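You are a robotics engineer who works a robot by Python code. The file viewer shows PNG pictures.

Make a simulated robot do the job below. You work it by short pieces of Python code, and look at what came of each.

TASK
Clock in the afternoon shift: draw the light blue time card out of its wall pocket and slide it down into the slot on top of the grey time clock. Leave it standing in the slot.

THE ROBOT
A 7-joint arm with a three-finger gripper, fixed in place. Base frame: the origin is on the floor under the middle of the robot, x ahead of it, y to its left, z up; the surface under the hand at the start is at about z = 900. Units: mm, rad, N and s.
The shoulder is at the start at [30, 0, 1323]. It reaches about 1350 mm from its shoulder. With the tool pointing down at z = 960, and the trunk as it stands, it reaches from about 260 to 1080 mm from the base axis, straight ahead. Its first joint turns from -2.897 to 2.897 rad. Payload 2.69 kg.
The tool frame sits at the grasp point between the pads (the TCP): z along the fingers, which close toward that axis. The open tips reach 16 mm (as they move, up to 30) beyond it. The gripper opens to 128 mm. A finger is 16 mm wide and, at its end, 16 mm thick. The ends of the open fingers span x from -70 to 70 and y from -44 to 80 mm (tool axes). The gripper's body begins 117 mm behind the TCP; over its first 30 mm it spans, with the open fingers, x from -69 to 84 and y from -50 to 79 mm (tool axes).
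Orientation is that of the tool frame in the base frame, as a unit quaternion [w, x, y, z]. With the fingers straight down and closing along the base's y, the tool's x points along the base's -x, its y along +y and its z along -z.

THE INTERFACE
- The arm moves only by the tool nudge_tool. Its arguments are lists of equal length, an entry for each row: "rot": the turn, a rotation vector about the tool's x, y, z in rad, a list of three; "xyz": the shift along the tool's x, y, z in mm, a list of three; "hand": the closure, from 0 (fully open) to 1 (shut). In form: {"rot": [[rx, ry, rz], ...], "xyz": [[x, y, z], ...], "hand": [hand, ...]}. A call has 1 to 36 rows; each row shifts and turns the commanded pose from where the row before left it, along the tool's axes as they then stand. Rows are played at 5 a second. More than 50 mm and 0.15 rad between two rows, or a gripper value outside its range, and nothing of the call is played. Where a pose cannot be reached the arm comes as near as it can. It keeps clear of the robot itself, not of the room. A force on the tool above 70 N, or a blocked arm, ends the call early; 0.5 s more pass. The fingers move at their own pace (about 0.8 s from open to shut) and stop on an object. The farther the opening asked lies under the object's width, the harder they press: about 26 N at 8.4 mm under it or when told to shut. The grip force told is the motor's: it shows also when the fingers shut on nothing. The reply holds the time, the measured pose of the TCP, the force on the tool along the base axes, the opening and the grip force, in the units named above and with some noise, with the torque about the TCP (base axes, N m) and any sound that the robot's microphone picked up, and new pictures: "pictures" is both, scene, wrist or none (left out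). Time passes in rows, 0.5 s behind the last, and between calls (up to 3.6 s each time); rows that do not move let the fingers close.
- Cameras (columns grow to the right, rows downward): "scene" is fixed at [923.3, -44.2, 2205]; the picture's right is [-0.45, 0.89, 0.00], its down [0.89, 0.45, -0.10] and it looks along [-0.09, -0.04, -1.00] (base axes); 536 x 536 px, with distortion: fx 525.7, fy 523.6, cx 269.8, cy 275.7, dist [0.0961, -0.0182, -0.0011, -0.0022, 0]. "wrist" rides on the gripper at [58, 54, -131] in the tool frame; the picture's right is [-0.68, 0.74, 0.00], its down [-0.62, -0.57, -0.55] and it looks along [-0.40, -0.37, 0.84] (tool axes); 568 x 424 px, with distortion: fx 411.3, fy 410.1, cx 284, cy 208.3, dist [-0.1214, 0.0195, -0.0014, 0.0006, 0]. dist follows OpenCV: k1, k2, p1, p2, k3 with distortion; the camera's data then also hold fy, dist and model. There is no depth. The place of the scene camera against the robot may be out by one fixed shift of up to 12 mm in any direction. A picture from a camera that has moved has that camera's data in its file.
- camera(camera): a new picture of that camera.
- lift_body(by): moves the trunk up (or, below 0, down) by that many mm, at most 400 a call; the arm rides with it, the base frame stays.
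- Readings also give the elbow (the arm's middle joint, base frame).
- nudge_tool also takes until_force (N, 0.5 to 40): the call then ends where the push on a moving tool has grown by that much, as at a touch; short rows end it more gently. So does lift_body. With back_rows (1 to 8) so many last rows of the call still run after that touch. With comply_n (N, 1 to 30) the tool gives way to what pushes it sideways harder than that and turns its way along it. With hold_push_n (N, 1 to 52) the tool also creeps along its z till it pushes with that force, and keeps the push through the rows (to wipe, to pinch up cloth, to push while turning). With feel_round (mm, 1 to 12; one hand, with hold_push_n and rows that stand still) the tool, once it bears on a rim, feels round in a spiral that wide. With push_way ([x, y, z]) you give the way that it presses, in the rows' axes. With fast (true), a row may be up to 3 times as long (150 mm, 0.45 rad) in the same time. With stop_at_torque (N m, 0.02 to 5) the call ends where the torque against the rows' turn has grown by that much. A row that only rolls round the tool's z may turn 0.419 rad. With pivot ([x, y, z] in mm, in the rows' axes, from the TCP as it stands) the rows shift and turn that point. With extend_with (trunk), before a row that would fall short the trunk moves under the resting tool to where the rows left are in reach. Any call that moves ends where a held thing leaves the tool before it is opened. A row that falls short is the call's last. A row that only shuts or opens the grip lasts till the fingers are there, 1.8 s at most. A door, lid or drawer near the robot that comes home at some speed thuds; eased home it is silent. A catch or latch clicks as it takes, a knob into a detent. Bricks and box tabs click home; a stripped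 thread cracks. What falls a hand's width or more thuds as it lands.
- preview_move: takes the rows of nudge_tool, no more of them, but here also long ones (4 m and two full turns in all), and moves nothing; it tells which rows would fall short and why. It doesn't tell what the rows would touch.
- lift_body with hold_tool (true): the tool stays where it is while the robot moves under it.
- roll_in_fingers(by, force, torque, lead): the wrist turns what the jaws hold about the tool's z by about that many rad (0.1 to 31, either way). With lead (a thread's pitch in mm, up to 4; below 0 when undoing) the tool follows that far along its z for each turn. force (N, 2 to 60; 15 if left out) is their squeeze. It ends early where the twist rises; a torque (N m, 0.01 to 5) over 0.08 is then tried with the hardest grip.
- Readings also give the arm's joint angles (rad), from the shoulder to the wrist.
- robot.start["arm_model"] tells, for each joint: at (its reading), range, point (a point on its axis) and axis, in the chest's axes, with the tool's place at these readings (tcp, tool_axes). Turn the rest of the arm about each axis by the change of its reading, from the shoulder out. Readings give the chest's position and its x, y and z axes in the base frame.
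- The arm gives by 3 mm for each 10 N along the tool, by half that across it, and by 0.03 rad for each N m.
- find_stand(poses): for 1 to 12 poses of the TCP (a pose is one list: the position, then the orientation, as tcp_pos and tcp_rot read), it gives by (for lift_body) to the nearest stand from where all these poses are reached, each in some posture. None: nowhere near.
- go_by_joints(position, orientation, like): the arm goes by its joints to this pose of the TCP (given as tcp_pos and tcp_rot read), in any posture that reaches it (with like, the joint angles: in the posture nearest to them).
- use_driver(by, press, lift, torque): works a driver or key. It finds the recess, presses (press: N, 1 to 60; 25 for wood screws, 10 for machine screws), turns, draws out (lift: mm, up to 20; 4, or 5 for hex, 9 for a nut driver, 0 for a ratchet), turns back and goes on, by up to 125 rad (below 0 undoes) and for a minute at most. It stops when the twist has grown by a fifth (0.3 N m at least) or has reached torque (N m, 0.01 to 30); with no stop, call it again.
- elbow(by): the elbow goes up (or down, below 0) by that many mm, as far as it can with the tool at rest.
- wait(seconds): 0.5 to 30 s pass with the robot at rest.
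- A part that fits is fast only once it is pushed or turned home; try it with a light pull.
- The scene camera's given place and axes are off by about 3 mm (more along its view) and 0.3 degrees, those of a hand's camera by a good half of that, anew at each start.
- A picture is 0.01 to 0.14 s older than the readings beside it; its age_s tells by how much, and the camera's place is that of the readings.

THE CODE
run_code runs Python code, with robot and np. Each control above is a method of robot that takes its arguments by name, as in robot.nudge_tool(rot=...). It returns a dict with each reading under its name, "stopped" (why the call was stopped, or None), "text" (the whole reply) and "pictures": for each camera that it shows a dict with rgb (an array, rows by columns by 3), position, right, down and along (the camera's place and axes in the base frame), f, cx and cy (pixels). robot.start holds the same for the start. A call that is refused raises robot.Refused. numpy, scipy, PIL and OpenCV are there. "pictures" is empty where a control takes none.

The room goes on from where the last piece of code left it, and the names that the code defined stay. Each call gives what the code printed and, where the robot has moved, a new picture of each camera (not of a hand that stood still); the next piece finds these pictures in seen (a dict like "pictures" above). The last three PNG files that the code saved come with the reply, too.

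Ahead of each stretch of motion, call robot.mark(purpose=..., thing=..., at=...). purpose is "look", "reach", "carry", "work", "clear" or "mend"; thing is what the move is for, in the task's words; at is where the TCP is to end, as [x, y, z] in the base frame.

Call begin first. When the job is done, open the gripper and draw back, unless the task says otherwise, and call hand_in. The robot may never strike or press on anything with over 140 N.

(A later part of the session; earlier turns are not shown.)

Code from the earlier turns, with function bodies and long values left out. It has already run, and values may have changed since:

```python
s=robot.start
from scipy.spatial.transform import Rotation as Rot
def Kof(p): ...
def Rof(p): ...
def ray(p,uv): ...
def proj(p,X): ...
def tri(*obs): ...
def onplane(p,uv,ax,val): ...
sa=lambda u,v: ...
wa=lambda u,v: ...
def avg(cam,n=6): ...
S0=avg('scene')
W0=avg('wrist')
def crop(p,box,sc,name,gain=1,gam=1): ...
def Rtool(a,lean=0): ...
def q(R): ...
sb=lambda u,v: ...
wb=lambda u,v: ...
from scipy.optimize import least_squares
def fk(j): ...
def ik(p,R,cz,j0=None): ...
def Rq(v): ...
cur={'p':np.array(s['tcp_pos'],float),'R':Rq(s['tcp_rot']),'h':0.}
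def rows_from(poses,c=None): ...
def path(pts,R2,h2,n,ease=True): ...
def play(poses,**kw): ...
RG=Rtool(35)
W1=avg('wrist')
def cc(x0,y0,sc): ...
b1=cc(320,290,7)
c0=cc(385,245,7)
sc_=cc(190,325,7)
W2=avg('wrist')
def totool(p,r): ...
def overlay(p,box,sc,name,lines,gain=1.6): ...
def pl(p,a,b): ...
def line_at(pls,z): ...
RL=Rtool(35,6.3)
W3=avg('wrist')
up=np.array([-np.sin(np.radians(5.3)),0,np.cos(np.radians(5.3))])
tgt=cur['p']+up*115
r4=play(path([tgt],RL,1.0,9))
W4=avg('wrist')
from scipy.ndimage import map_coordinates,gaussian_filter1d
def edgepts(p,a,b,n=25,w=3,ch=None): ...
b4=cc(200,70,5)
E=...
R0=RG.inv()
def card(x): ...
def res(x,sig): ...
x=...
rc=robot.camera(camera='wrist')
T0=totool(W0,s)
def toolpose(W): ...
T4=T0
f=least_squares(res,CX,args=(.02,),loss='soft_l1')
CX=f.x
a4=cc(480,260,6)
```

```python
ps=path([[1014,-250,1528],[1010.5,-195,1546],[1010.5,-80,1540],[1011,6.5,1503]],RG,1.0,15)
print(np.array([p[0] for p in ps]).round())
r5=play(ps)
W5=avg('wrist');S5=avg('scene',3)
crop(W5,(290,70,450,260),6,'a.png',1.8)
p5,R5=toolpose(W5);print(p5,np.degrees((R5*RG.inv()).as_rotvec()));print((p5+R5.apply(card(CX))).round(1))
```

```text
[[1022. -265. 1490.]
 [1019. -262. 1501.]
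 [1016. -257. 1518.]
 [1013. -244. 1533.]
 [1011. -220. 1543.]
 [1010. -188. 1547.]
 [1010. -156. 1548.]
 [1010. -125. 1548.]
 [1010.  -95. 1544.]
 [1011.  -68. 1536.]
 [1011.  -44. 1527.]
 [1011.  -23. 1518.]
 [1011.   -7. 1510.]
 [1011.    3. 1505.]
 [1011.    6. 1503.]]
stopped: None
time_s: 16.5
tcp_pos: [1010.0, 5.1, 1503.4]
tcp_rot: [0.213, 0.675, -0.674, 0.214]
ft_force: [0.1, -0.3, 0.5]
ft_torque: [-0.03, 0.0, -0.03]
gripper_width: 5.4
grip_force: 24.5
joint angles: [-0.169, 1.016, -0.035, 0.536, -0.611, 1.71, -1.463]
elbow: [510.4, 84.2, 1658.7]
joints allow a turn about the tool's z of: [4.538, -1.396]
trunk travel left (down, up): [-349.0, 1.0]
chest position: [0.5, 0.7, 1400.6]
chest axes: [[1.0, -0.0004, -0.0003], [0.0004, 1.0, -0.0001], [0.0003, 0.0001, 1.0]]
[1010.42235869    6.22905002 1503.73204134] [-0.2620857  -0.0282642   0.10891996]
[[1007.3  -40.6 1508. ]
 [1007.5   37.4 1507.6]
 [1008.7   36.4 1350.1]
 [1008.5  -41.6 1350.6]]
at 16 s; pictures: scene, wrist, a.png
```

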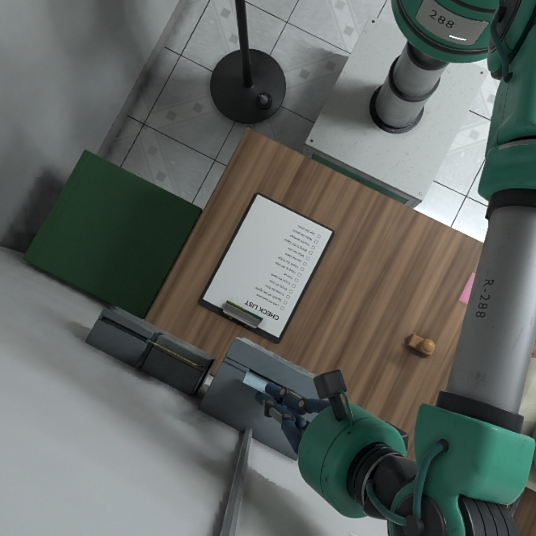

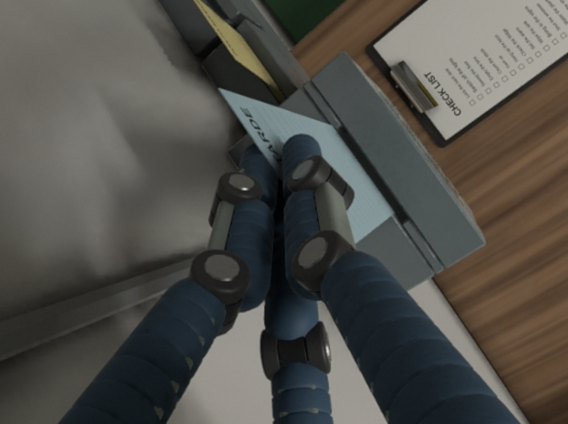

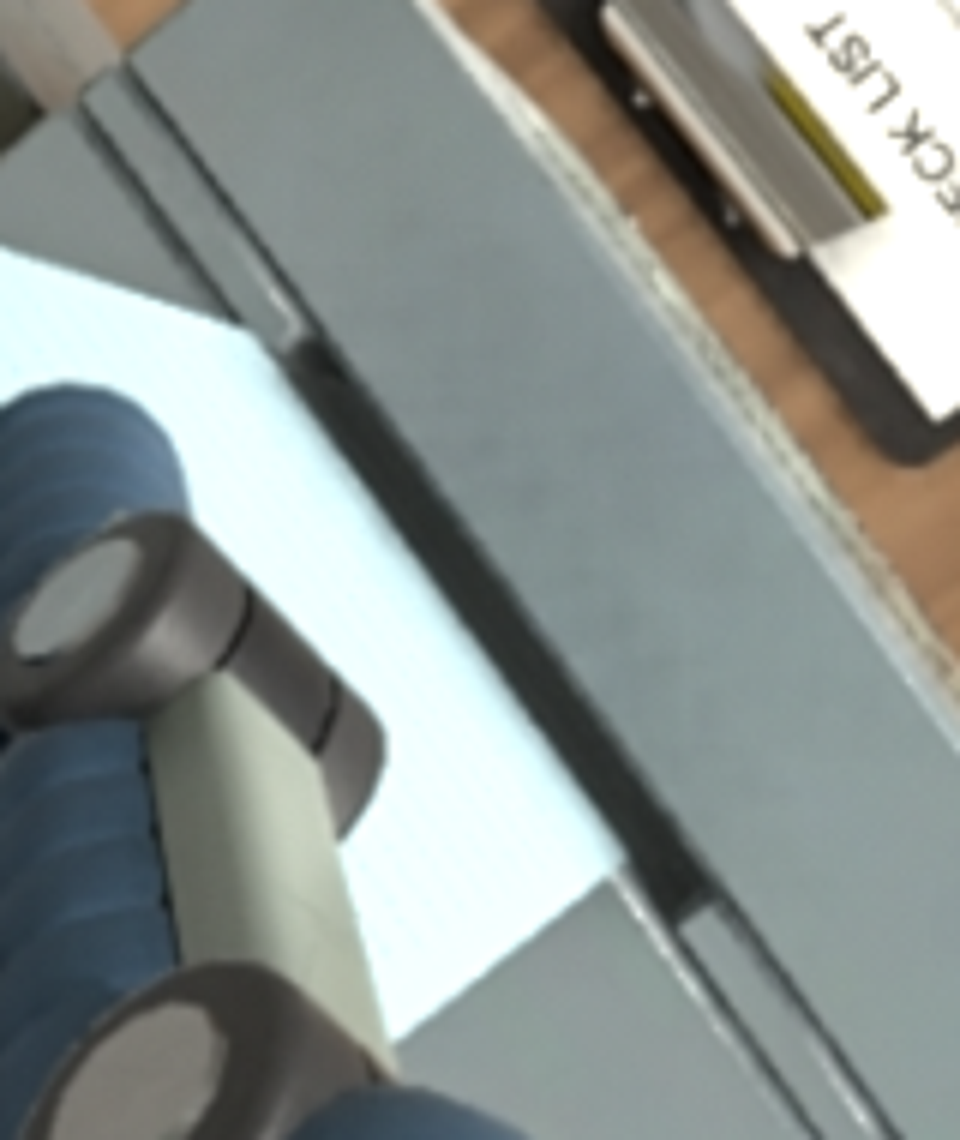

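```python
a5=cc(290,70,6)
for z in [1332,1334,1336]:
    print(z,[onplane(W5,a5(*u),2,z) for u in [(318,332),(280,362),(716,898),(676,927)]])
print(tri((W5,a5(299,347)),(W1,b1(740,885))),tri((W5,a5(100,80)),(W1,b1(482,530)),(W4,a4(424,648))))
print([onplane(W5,a5(*u),2,1350.4) for u in [(248,331),(628,858)]])
print('grooves',[onplane(W5,a5(*u),2,1334) for u in [(135,80),(90,120),(890,1135),(815,1135)]])
```

```text
1332 [array([1004.7,  -41. , 1332. ]), array([1011.,  -41., 1332.]), array([1006. ,   46.6, 1332. ]), array([1012.1,   46.9, 1332. ])]
1334 [array([1004.4,  -40.5, 1334. ]), array([1010.6,  -40.5, 1334. ]), array([1005.7,   46.6, 1334. ]), array([1011.8,   46.8, 1334. ])]
1336 [array([1004.1,  -40. , 1336. ]), array([1010.3,  -40. , 1336. ]), array([1005.4,   46.5, 1336. ]), array([1011.4,   46.7, 1336. ])]
(array([1009.6,  -42.5, 1327.5]), [1.0, 1.0]) (array([1009.6,  -88.4, 1328. ]), [1.1, 2.0, 1.1])
[array([1008.7,  -42.1, 1350.4]), array([1008.8,   36.4, 1350.4])]
grooves [array([1004. ,  -82.3, 1334. ]), array([1011.9,  -82.2, 1334. ]), array([1005.1,   82.1, 1334. ]), array([1012.5,   77.3, 1334. ])]
at 16 s; pictures: none, as the robot has not moved
```

```python
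RI=Rot.from_rotvec(np.radians([0.2,0,-0.5]))*RG
r6=play(path([[1010.9,11.0,1490]],RI,1.0,3))
W6=avg('wrist')
crop(W6,(290,70,450,260),6,'a.png',1.6)
p6,R6=toolpose(W6);print(p6,np.degrees((R6*RG.inv()).as_rotvec()));print((p6+R6.apply(card(CX))).round(1))
```

```text
stopped: None
time_s: 17.6
tcp_pos: [1009.9, 10.0, 1490.0]
tcp_rot: [-0.214, -0.673, 0.677, -0.21]
ft_force: [-0.4, -0.5, -0.3]
ft_torque: [-0.04, 0.0, 0.03]
gripper_width: 5.4
grip_force: 24.7
joint angles: [-0.173, 1.018, -0.028, 0.546, -0.602, 1.705, -1.443]
elbow: [513.0, 83.2, 1655.1]
joints allow a turn about the tool's z of: [4.538, -1.571]
trunk travel left (down, up): [-349.0, 1.0]
chest position: [0.4, 0.7, 1400.6]
chest axes: [[1.0, -0.0004, -0.0002], [0.0004, 1.0, -0.0001], [0.0002, 0.0001, 1.0]]
[1009.13742791    8.97046197 1492.63054006] [ 0.08265886  0.22532021 -0.43533101]
[[1005.6  -37.9 1496.7]
 [1006.6   40.1 1496.7]
 [1007.    40.1 1339.2]
 [1006.1  -37.9 1339.2]]
at 18 s; pictures: scene, wrist, a.png
```

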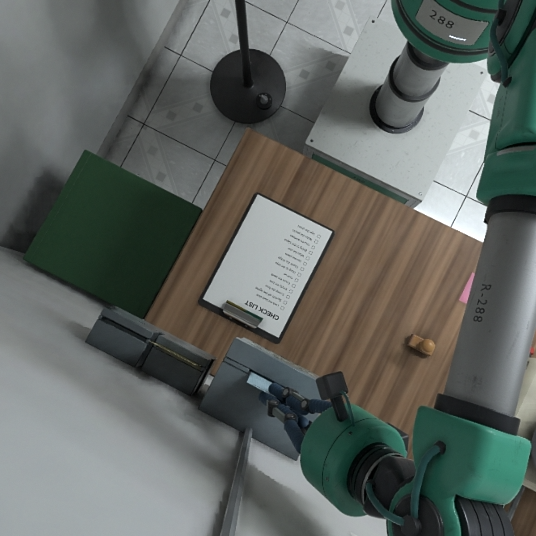

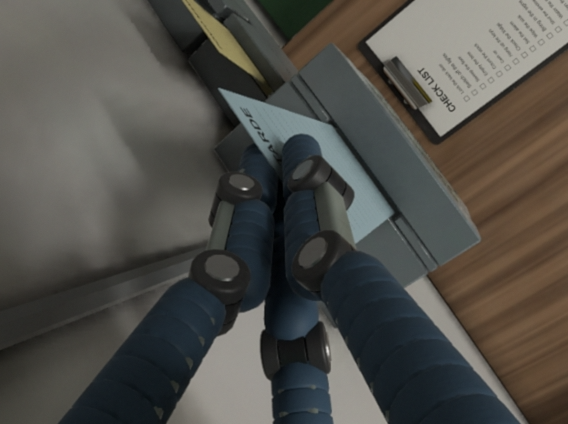

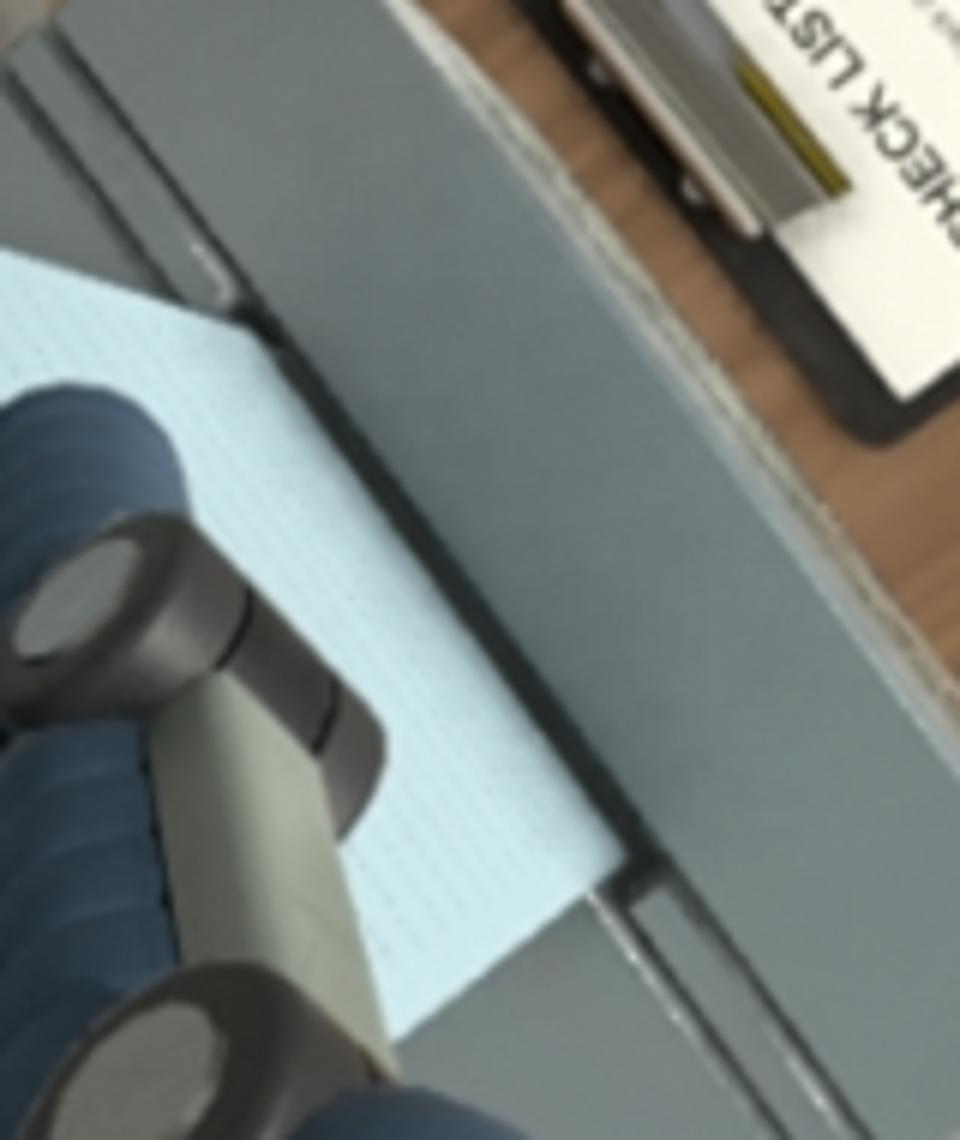

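```python
robot.mark(purpose='work',thing='light blue time card into the slot of the time clock',at=[1012,11,1428])
ps=[([1012.1,11,z],RI,1.0) for z in [1486,1481,1476,1471,1466,1461,1456,1451,1446,1441,1437,1434,1432,1430,1428,1426,1424,1422,1420,1418,1416]]
r7=play(ps,until_force=4)
W7=avg('wrist');S7=avg('scene',3)
crop(W7,(190,30,450,290),4,'a.png',1.6)
crop(S7,(190,325,340,470),7,'b.png',1.4)
p7,R7=toolpose(W7);print(p7,np.degrees((R7*RG.inv()).as_rotvec()));print((p7+R7.apply(card(CX))).round(1))
```

```text
stopped: stopped in row 17: the force on the tool changed by as much as was asked; the commanded pose now lies on the row's line, as far along as the tool got
time_s: 21.5
tcp_pos: [1010.4, 13.4, 1431.1]
tcp_rot: [-0.212, -0.672, 0.677, -0.211]
ft_force: [0.2, -0.7, 1.6]
ft_torque: [-0.01, -0.01, 0.02]
gripper_width: 5.4
grip_force: 24.3
joint angles: [-0.175, 0.977, 0.038, 0.641, -0.597, 1.604, -1.372]
elbow: [507.7, 84.8, 1661.2]
joints allow a turn about the tool's z of: [4.363, -1.571]
trunk travel left (down, up): [-347.0, 3.0]
chest position: [0.2, 0.6, 1400.5]
chest axes: [[1.0, -0.0004, 0.0], [0.0004, 1.0, 0.0], [0.0, 0.0, 1.0]]
stopped in row 17: the force on the tool changed by as much as was asked; the commanded pose now lies on the row's line, as far along as the tool got
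[1010.31573002   10.39555094 1431.54693707] [ 0.10018456  0.08881576 -0.34421489]
[[1006.9  -36.4 1435.6]
 [1007.7   41.6 1435.6]
 [1008.5   41.6 1278.1]
 [1007.7  -36.4 1278.1]]
at 22 s; pictures: scene, wrist, a.png, b.png
```

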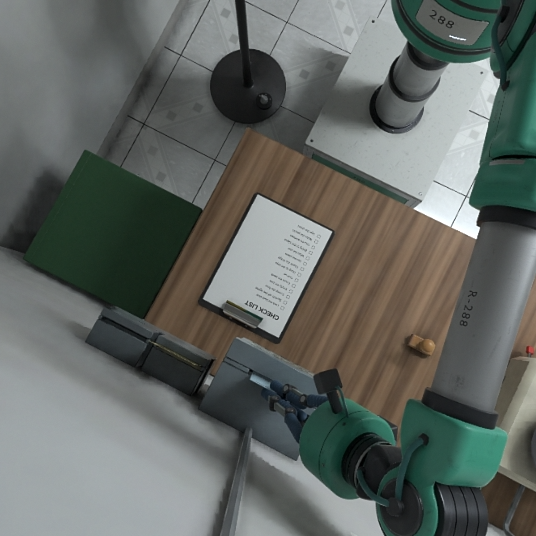

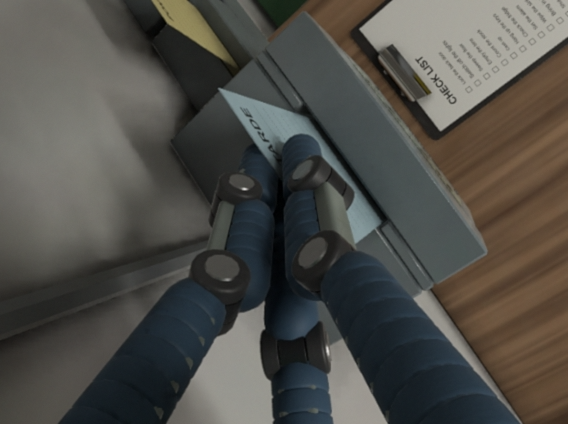

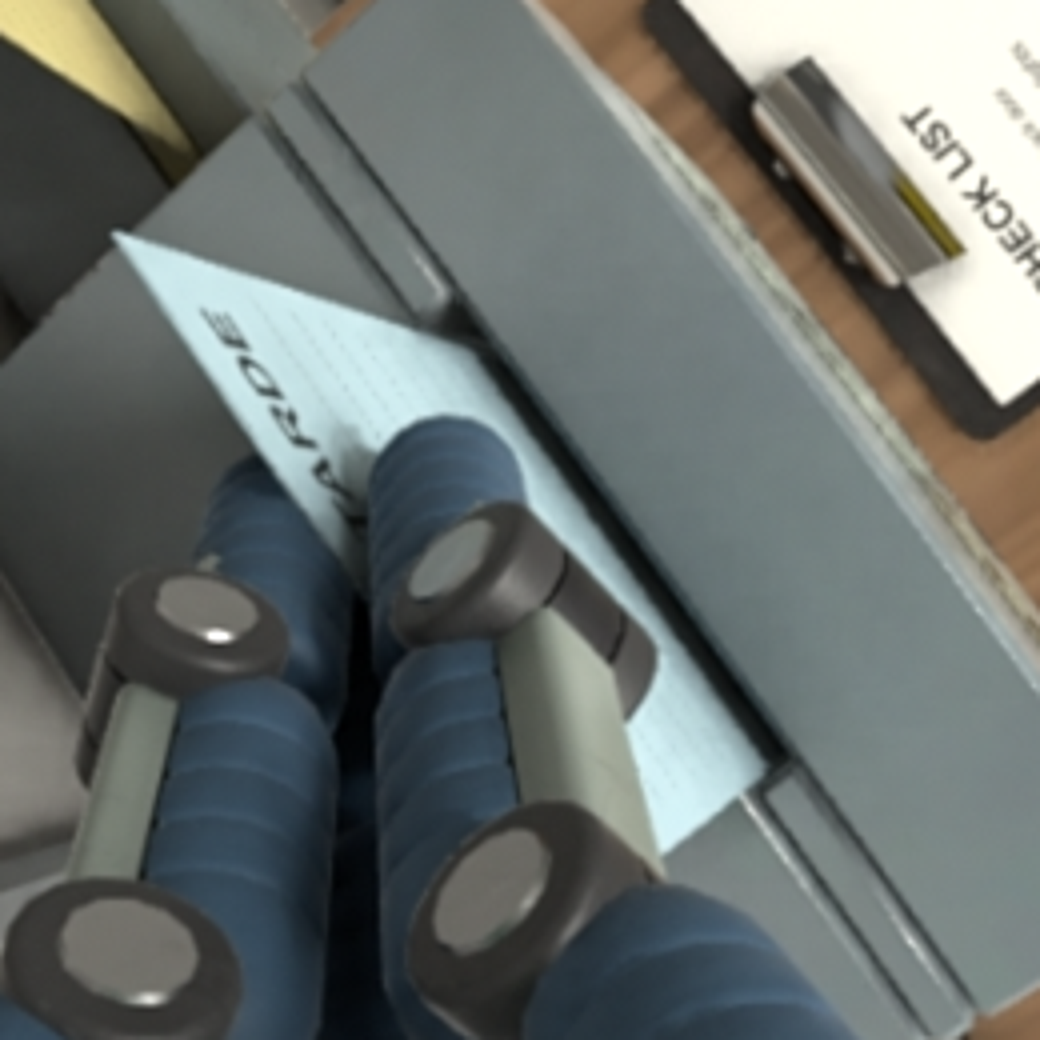

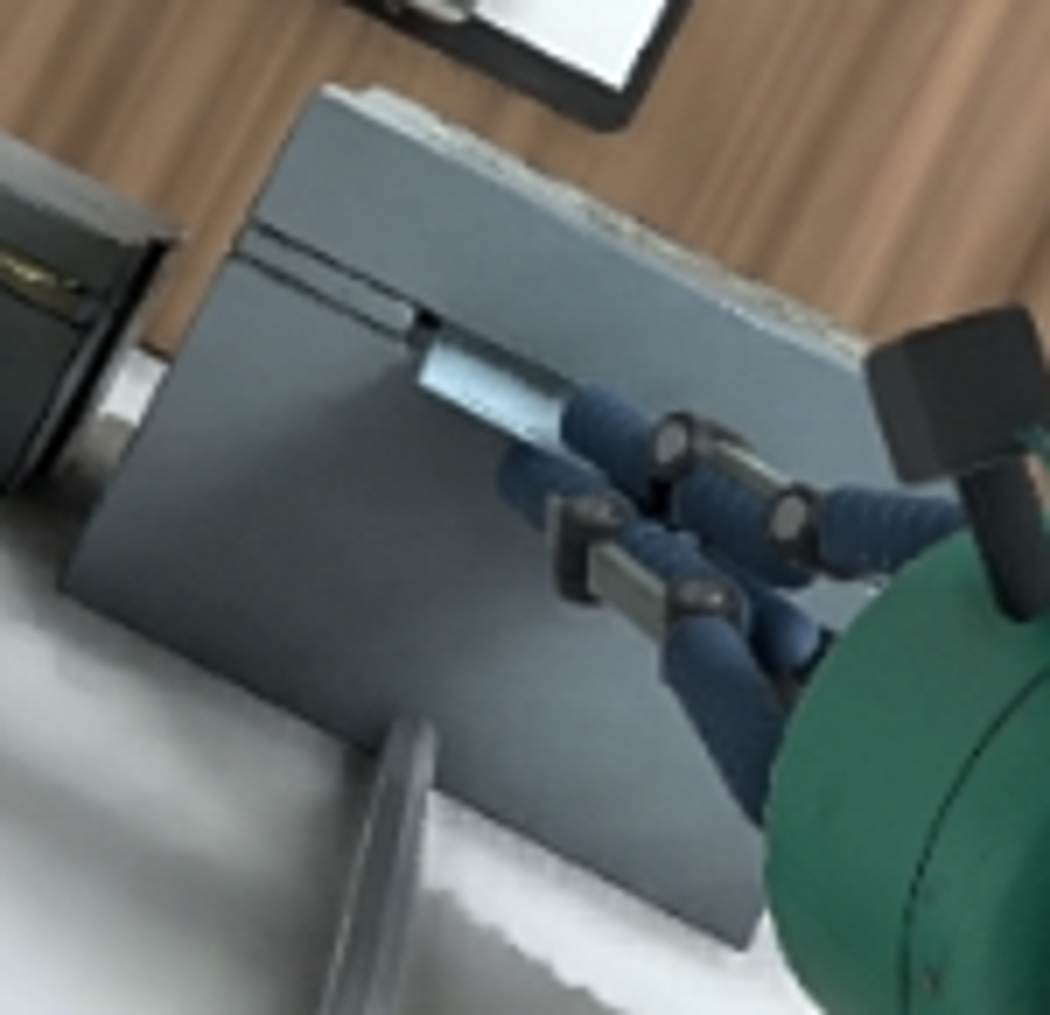

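```python
robot.mark(purpose='clear',thing='light blue time card',at=[915,60,1540])
p0=cur['p'].copy();Rc=cur['R']
ps=[(p0,Rc,0.35)]*2
cur['h']=0.35
ps+=path([p0+[0,25,40],p0+[-6,45,82],[965,60,1535],[915,60,1540]],Rc,0.2,11)
print(np.array([p[0] for p in ps]).round())
r8=play(ps)
W8=avg('wrist');S8=avg('scene',3)
crop(W8,(0,0,568,424),2,'a.png',1.4)
crop(S8,(70,280,350,480),4,'b.png',1.4)
```

```text
[[1010.   13. 1431.]
 [1010.   13. 1431.]
 [1010.   16. 1435.]
 [1010.   22. 1445.]
 [1010.   32. 1460.]
 [1011.   44. 1480.]
 [1009.   55. 1503.]
 [ 995.   60. 1522.]
 [ 972.   60. 1533.]
 [ 949.   60. 1538.]
 [ 931.   60. 1539.]
 [ 919.   60. 1540.]
 [ 915.   60. 1540.]]
stopped: None
time_s: 25.2
tcp_pos: [915.6, 57.6, 1536.8]
tcp_rot: [-0.211, -0.672, 0.678, -0.21]
ft_force: [0.0, 0.4, 0.4]
ft_torque: [0.0, -0.02, 0.03]
gripper_width: 102.0
grip_force: 0.1
joint angles: [-0.241, 0.695, 0.084, 0.897, -0.585, 1.623, -1.306]
elbow: [419.7, 96.4, 1776.2]
joints allow a turn about the tool's z of: [4.189, -1.571]
trunk travel left (down, up): [-347.0, 3.0]
chest position: [0.2, 0.5, 1400.5]
chest axes: [[1.0, -0.0004, -0.0001], [0.0004, 1.0, 0.0], [0.0001, 0.0, 1.0]]
at 25 s; pictures: scene, wrist, a.png, b.png
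```

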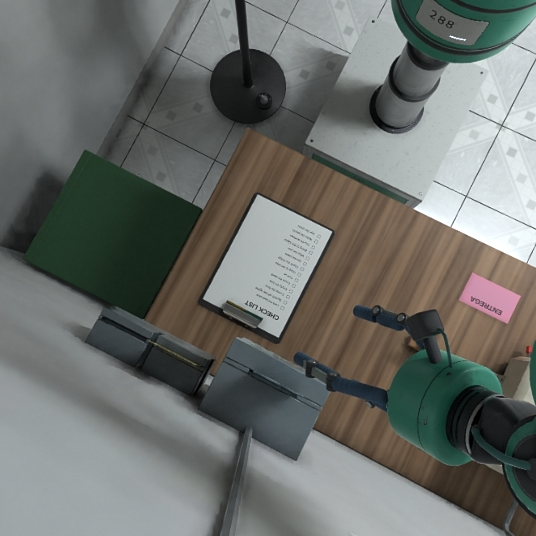

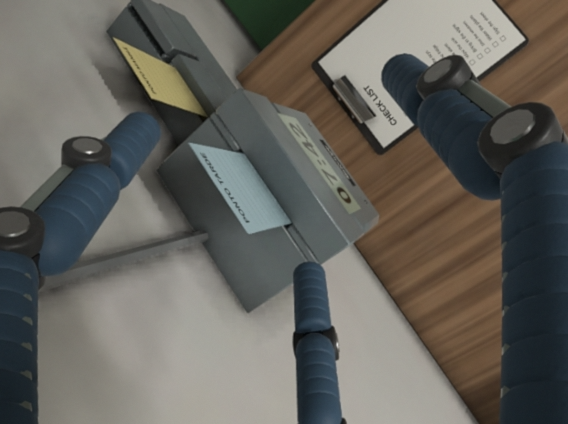

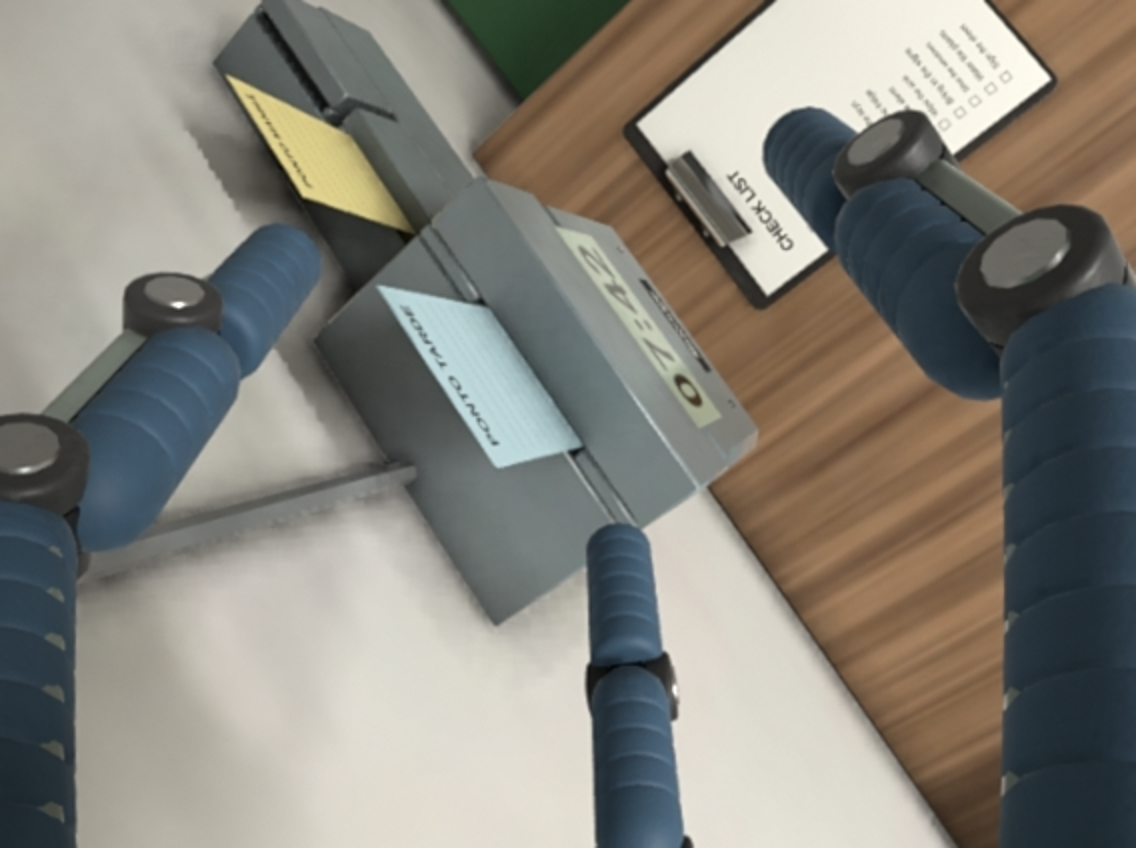

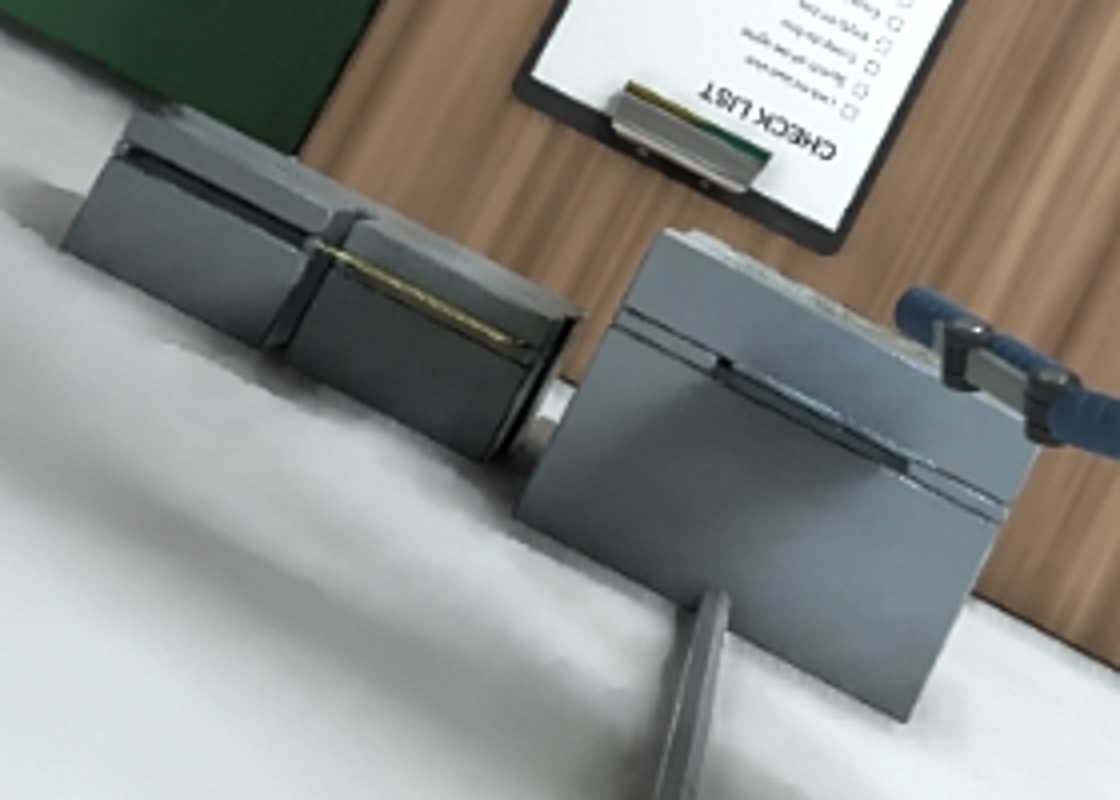

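Request:
hand_in()

```text
Handed in.
```

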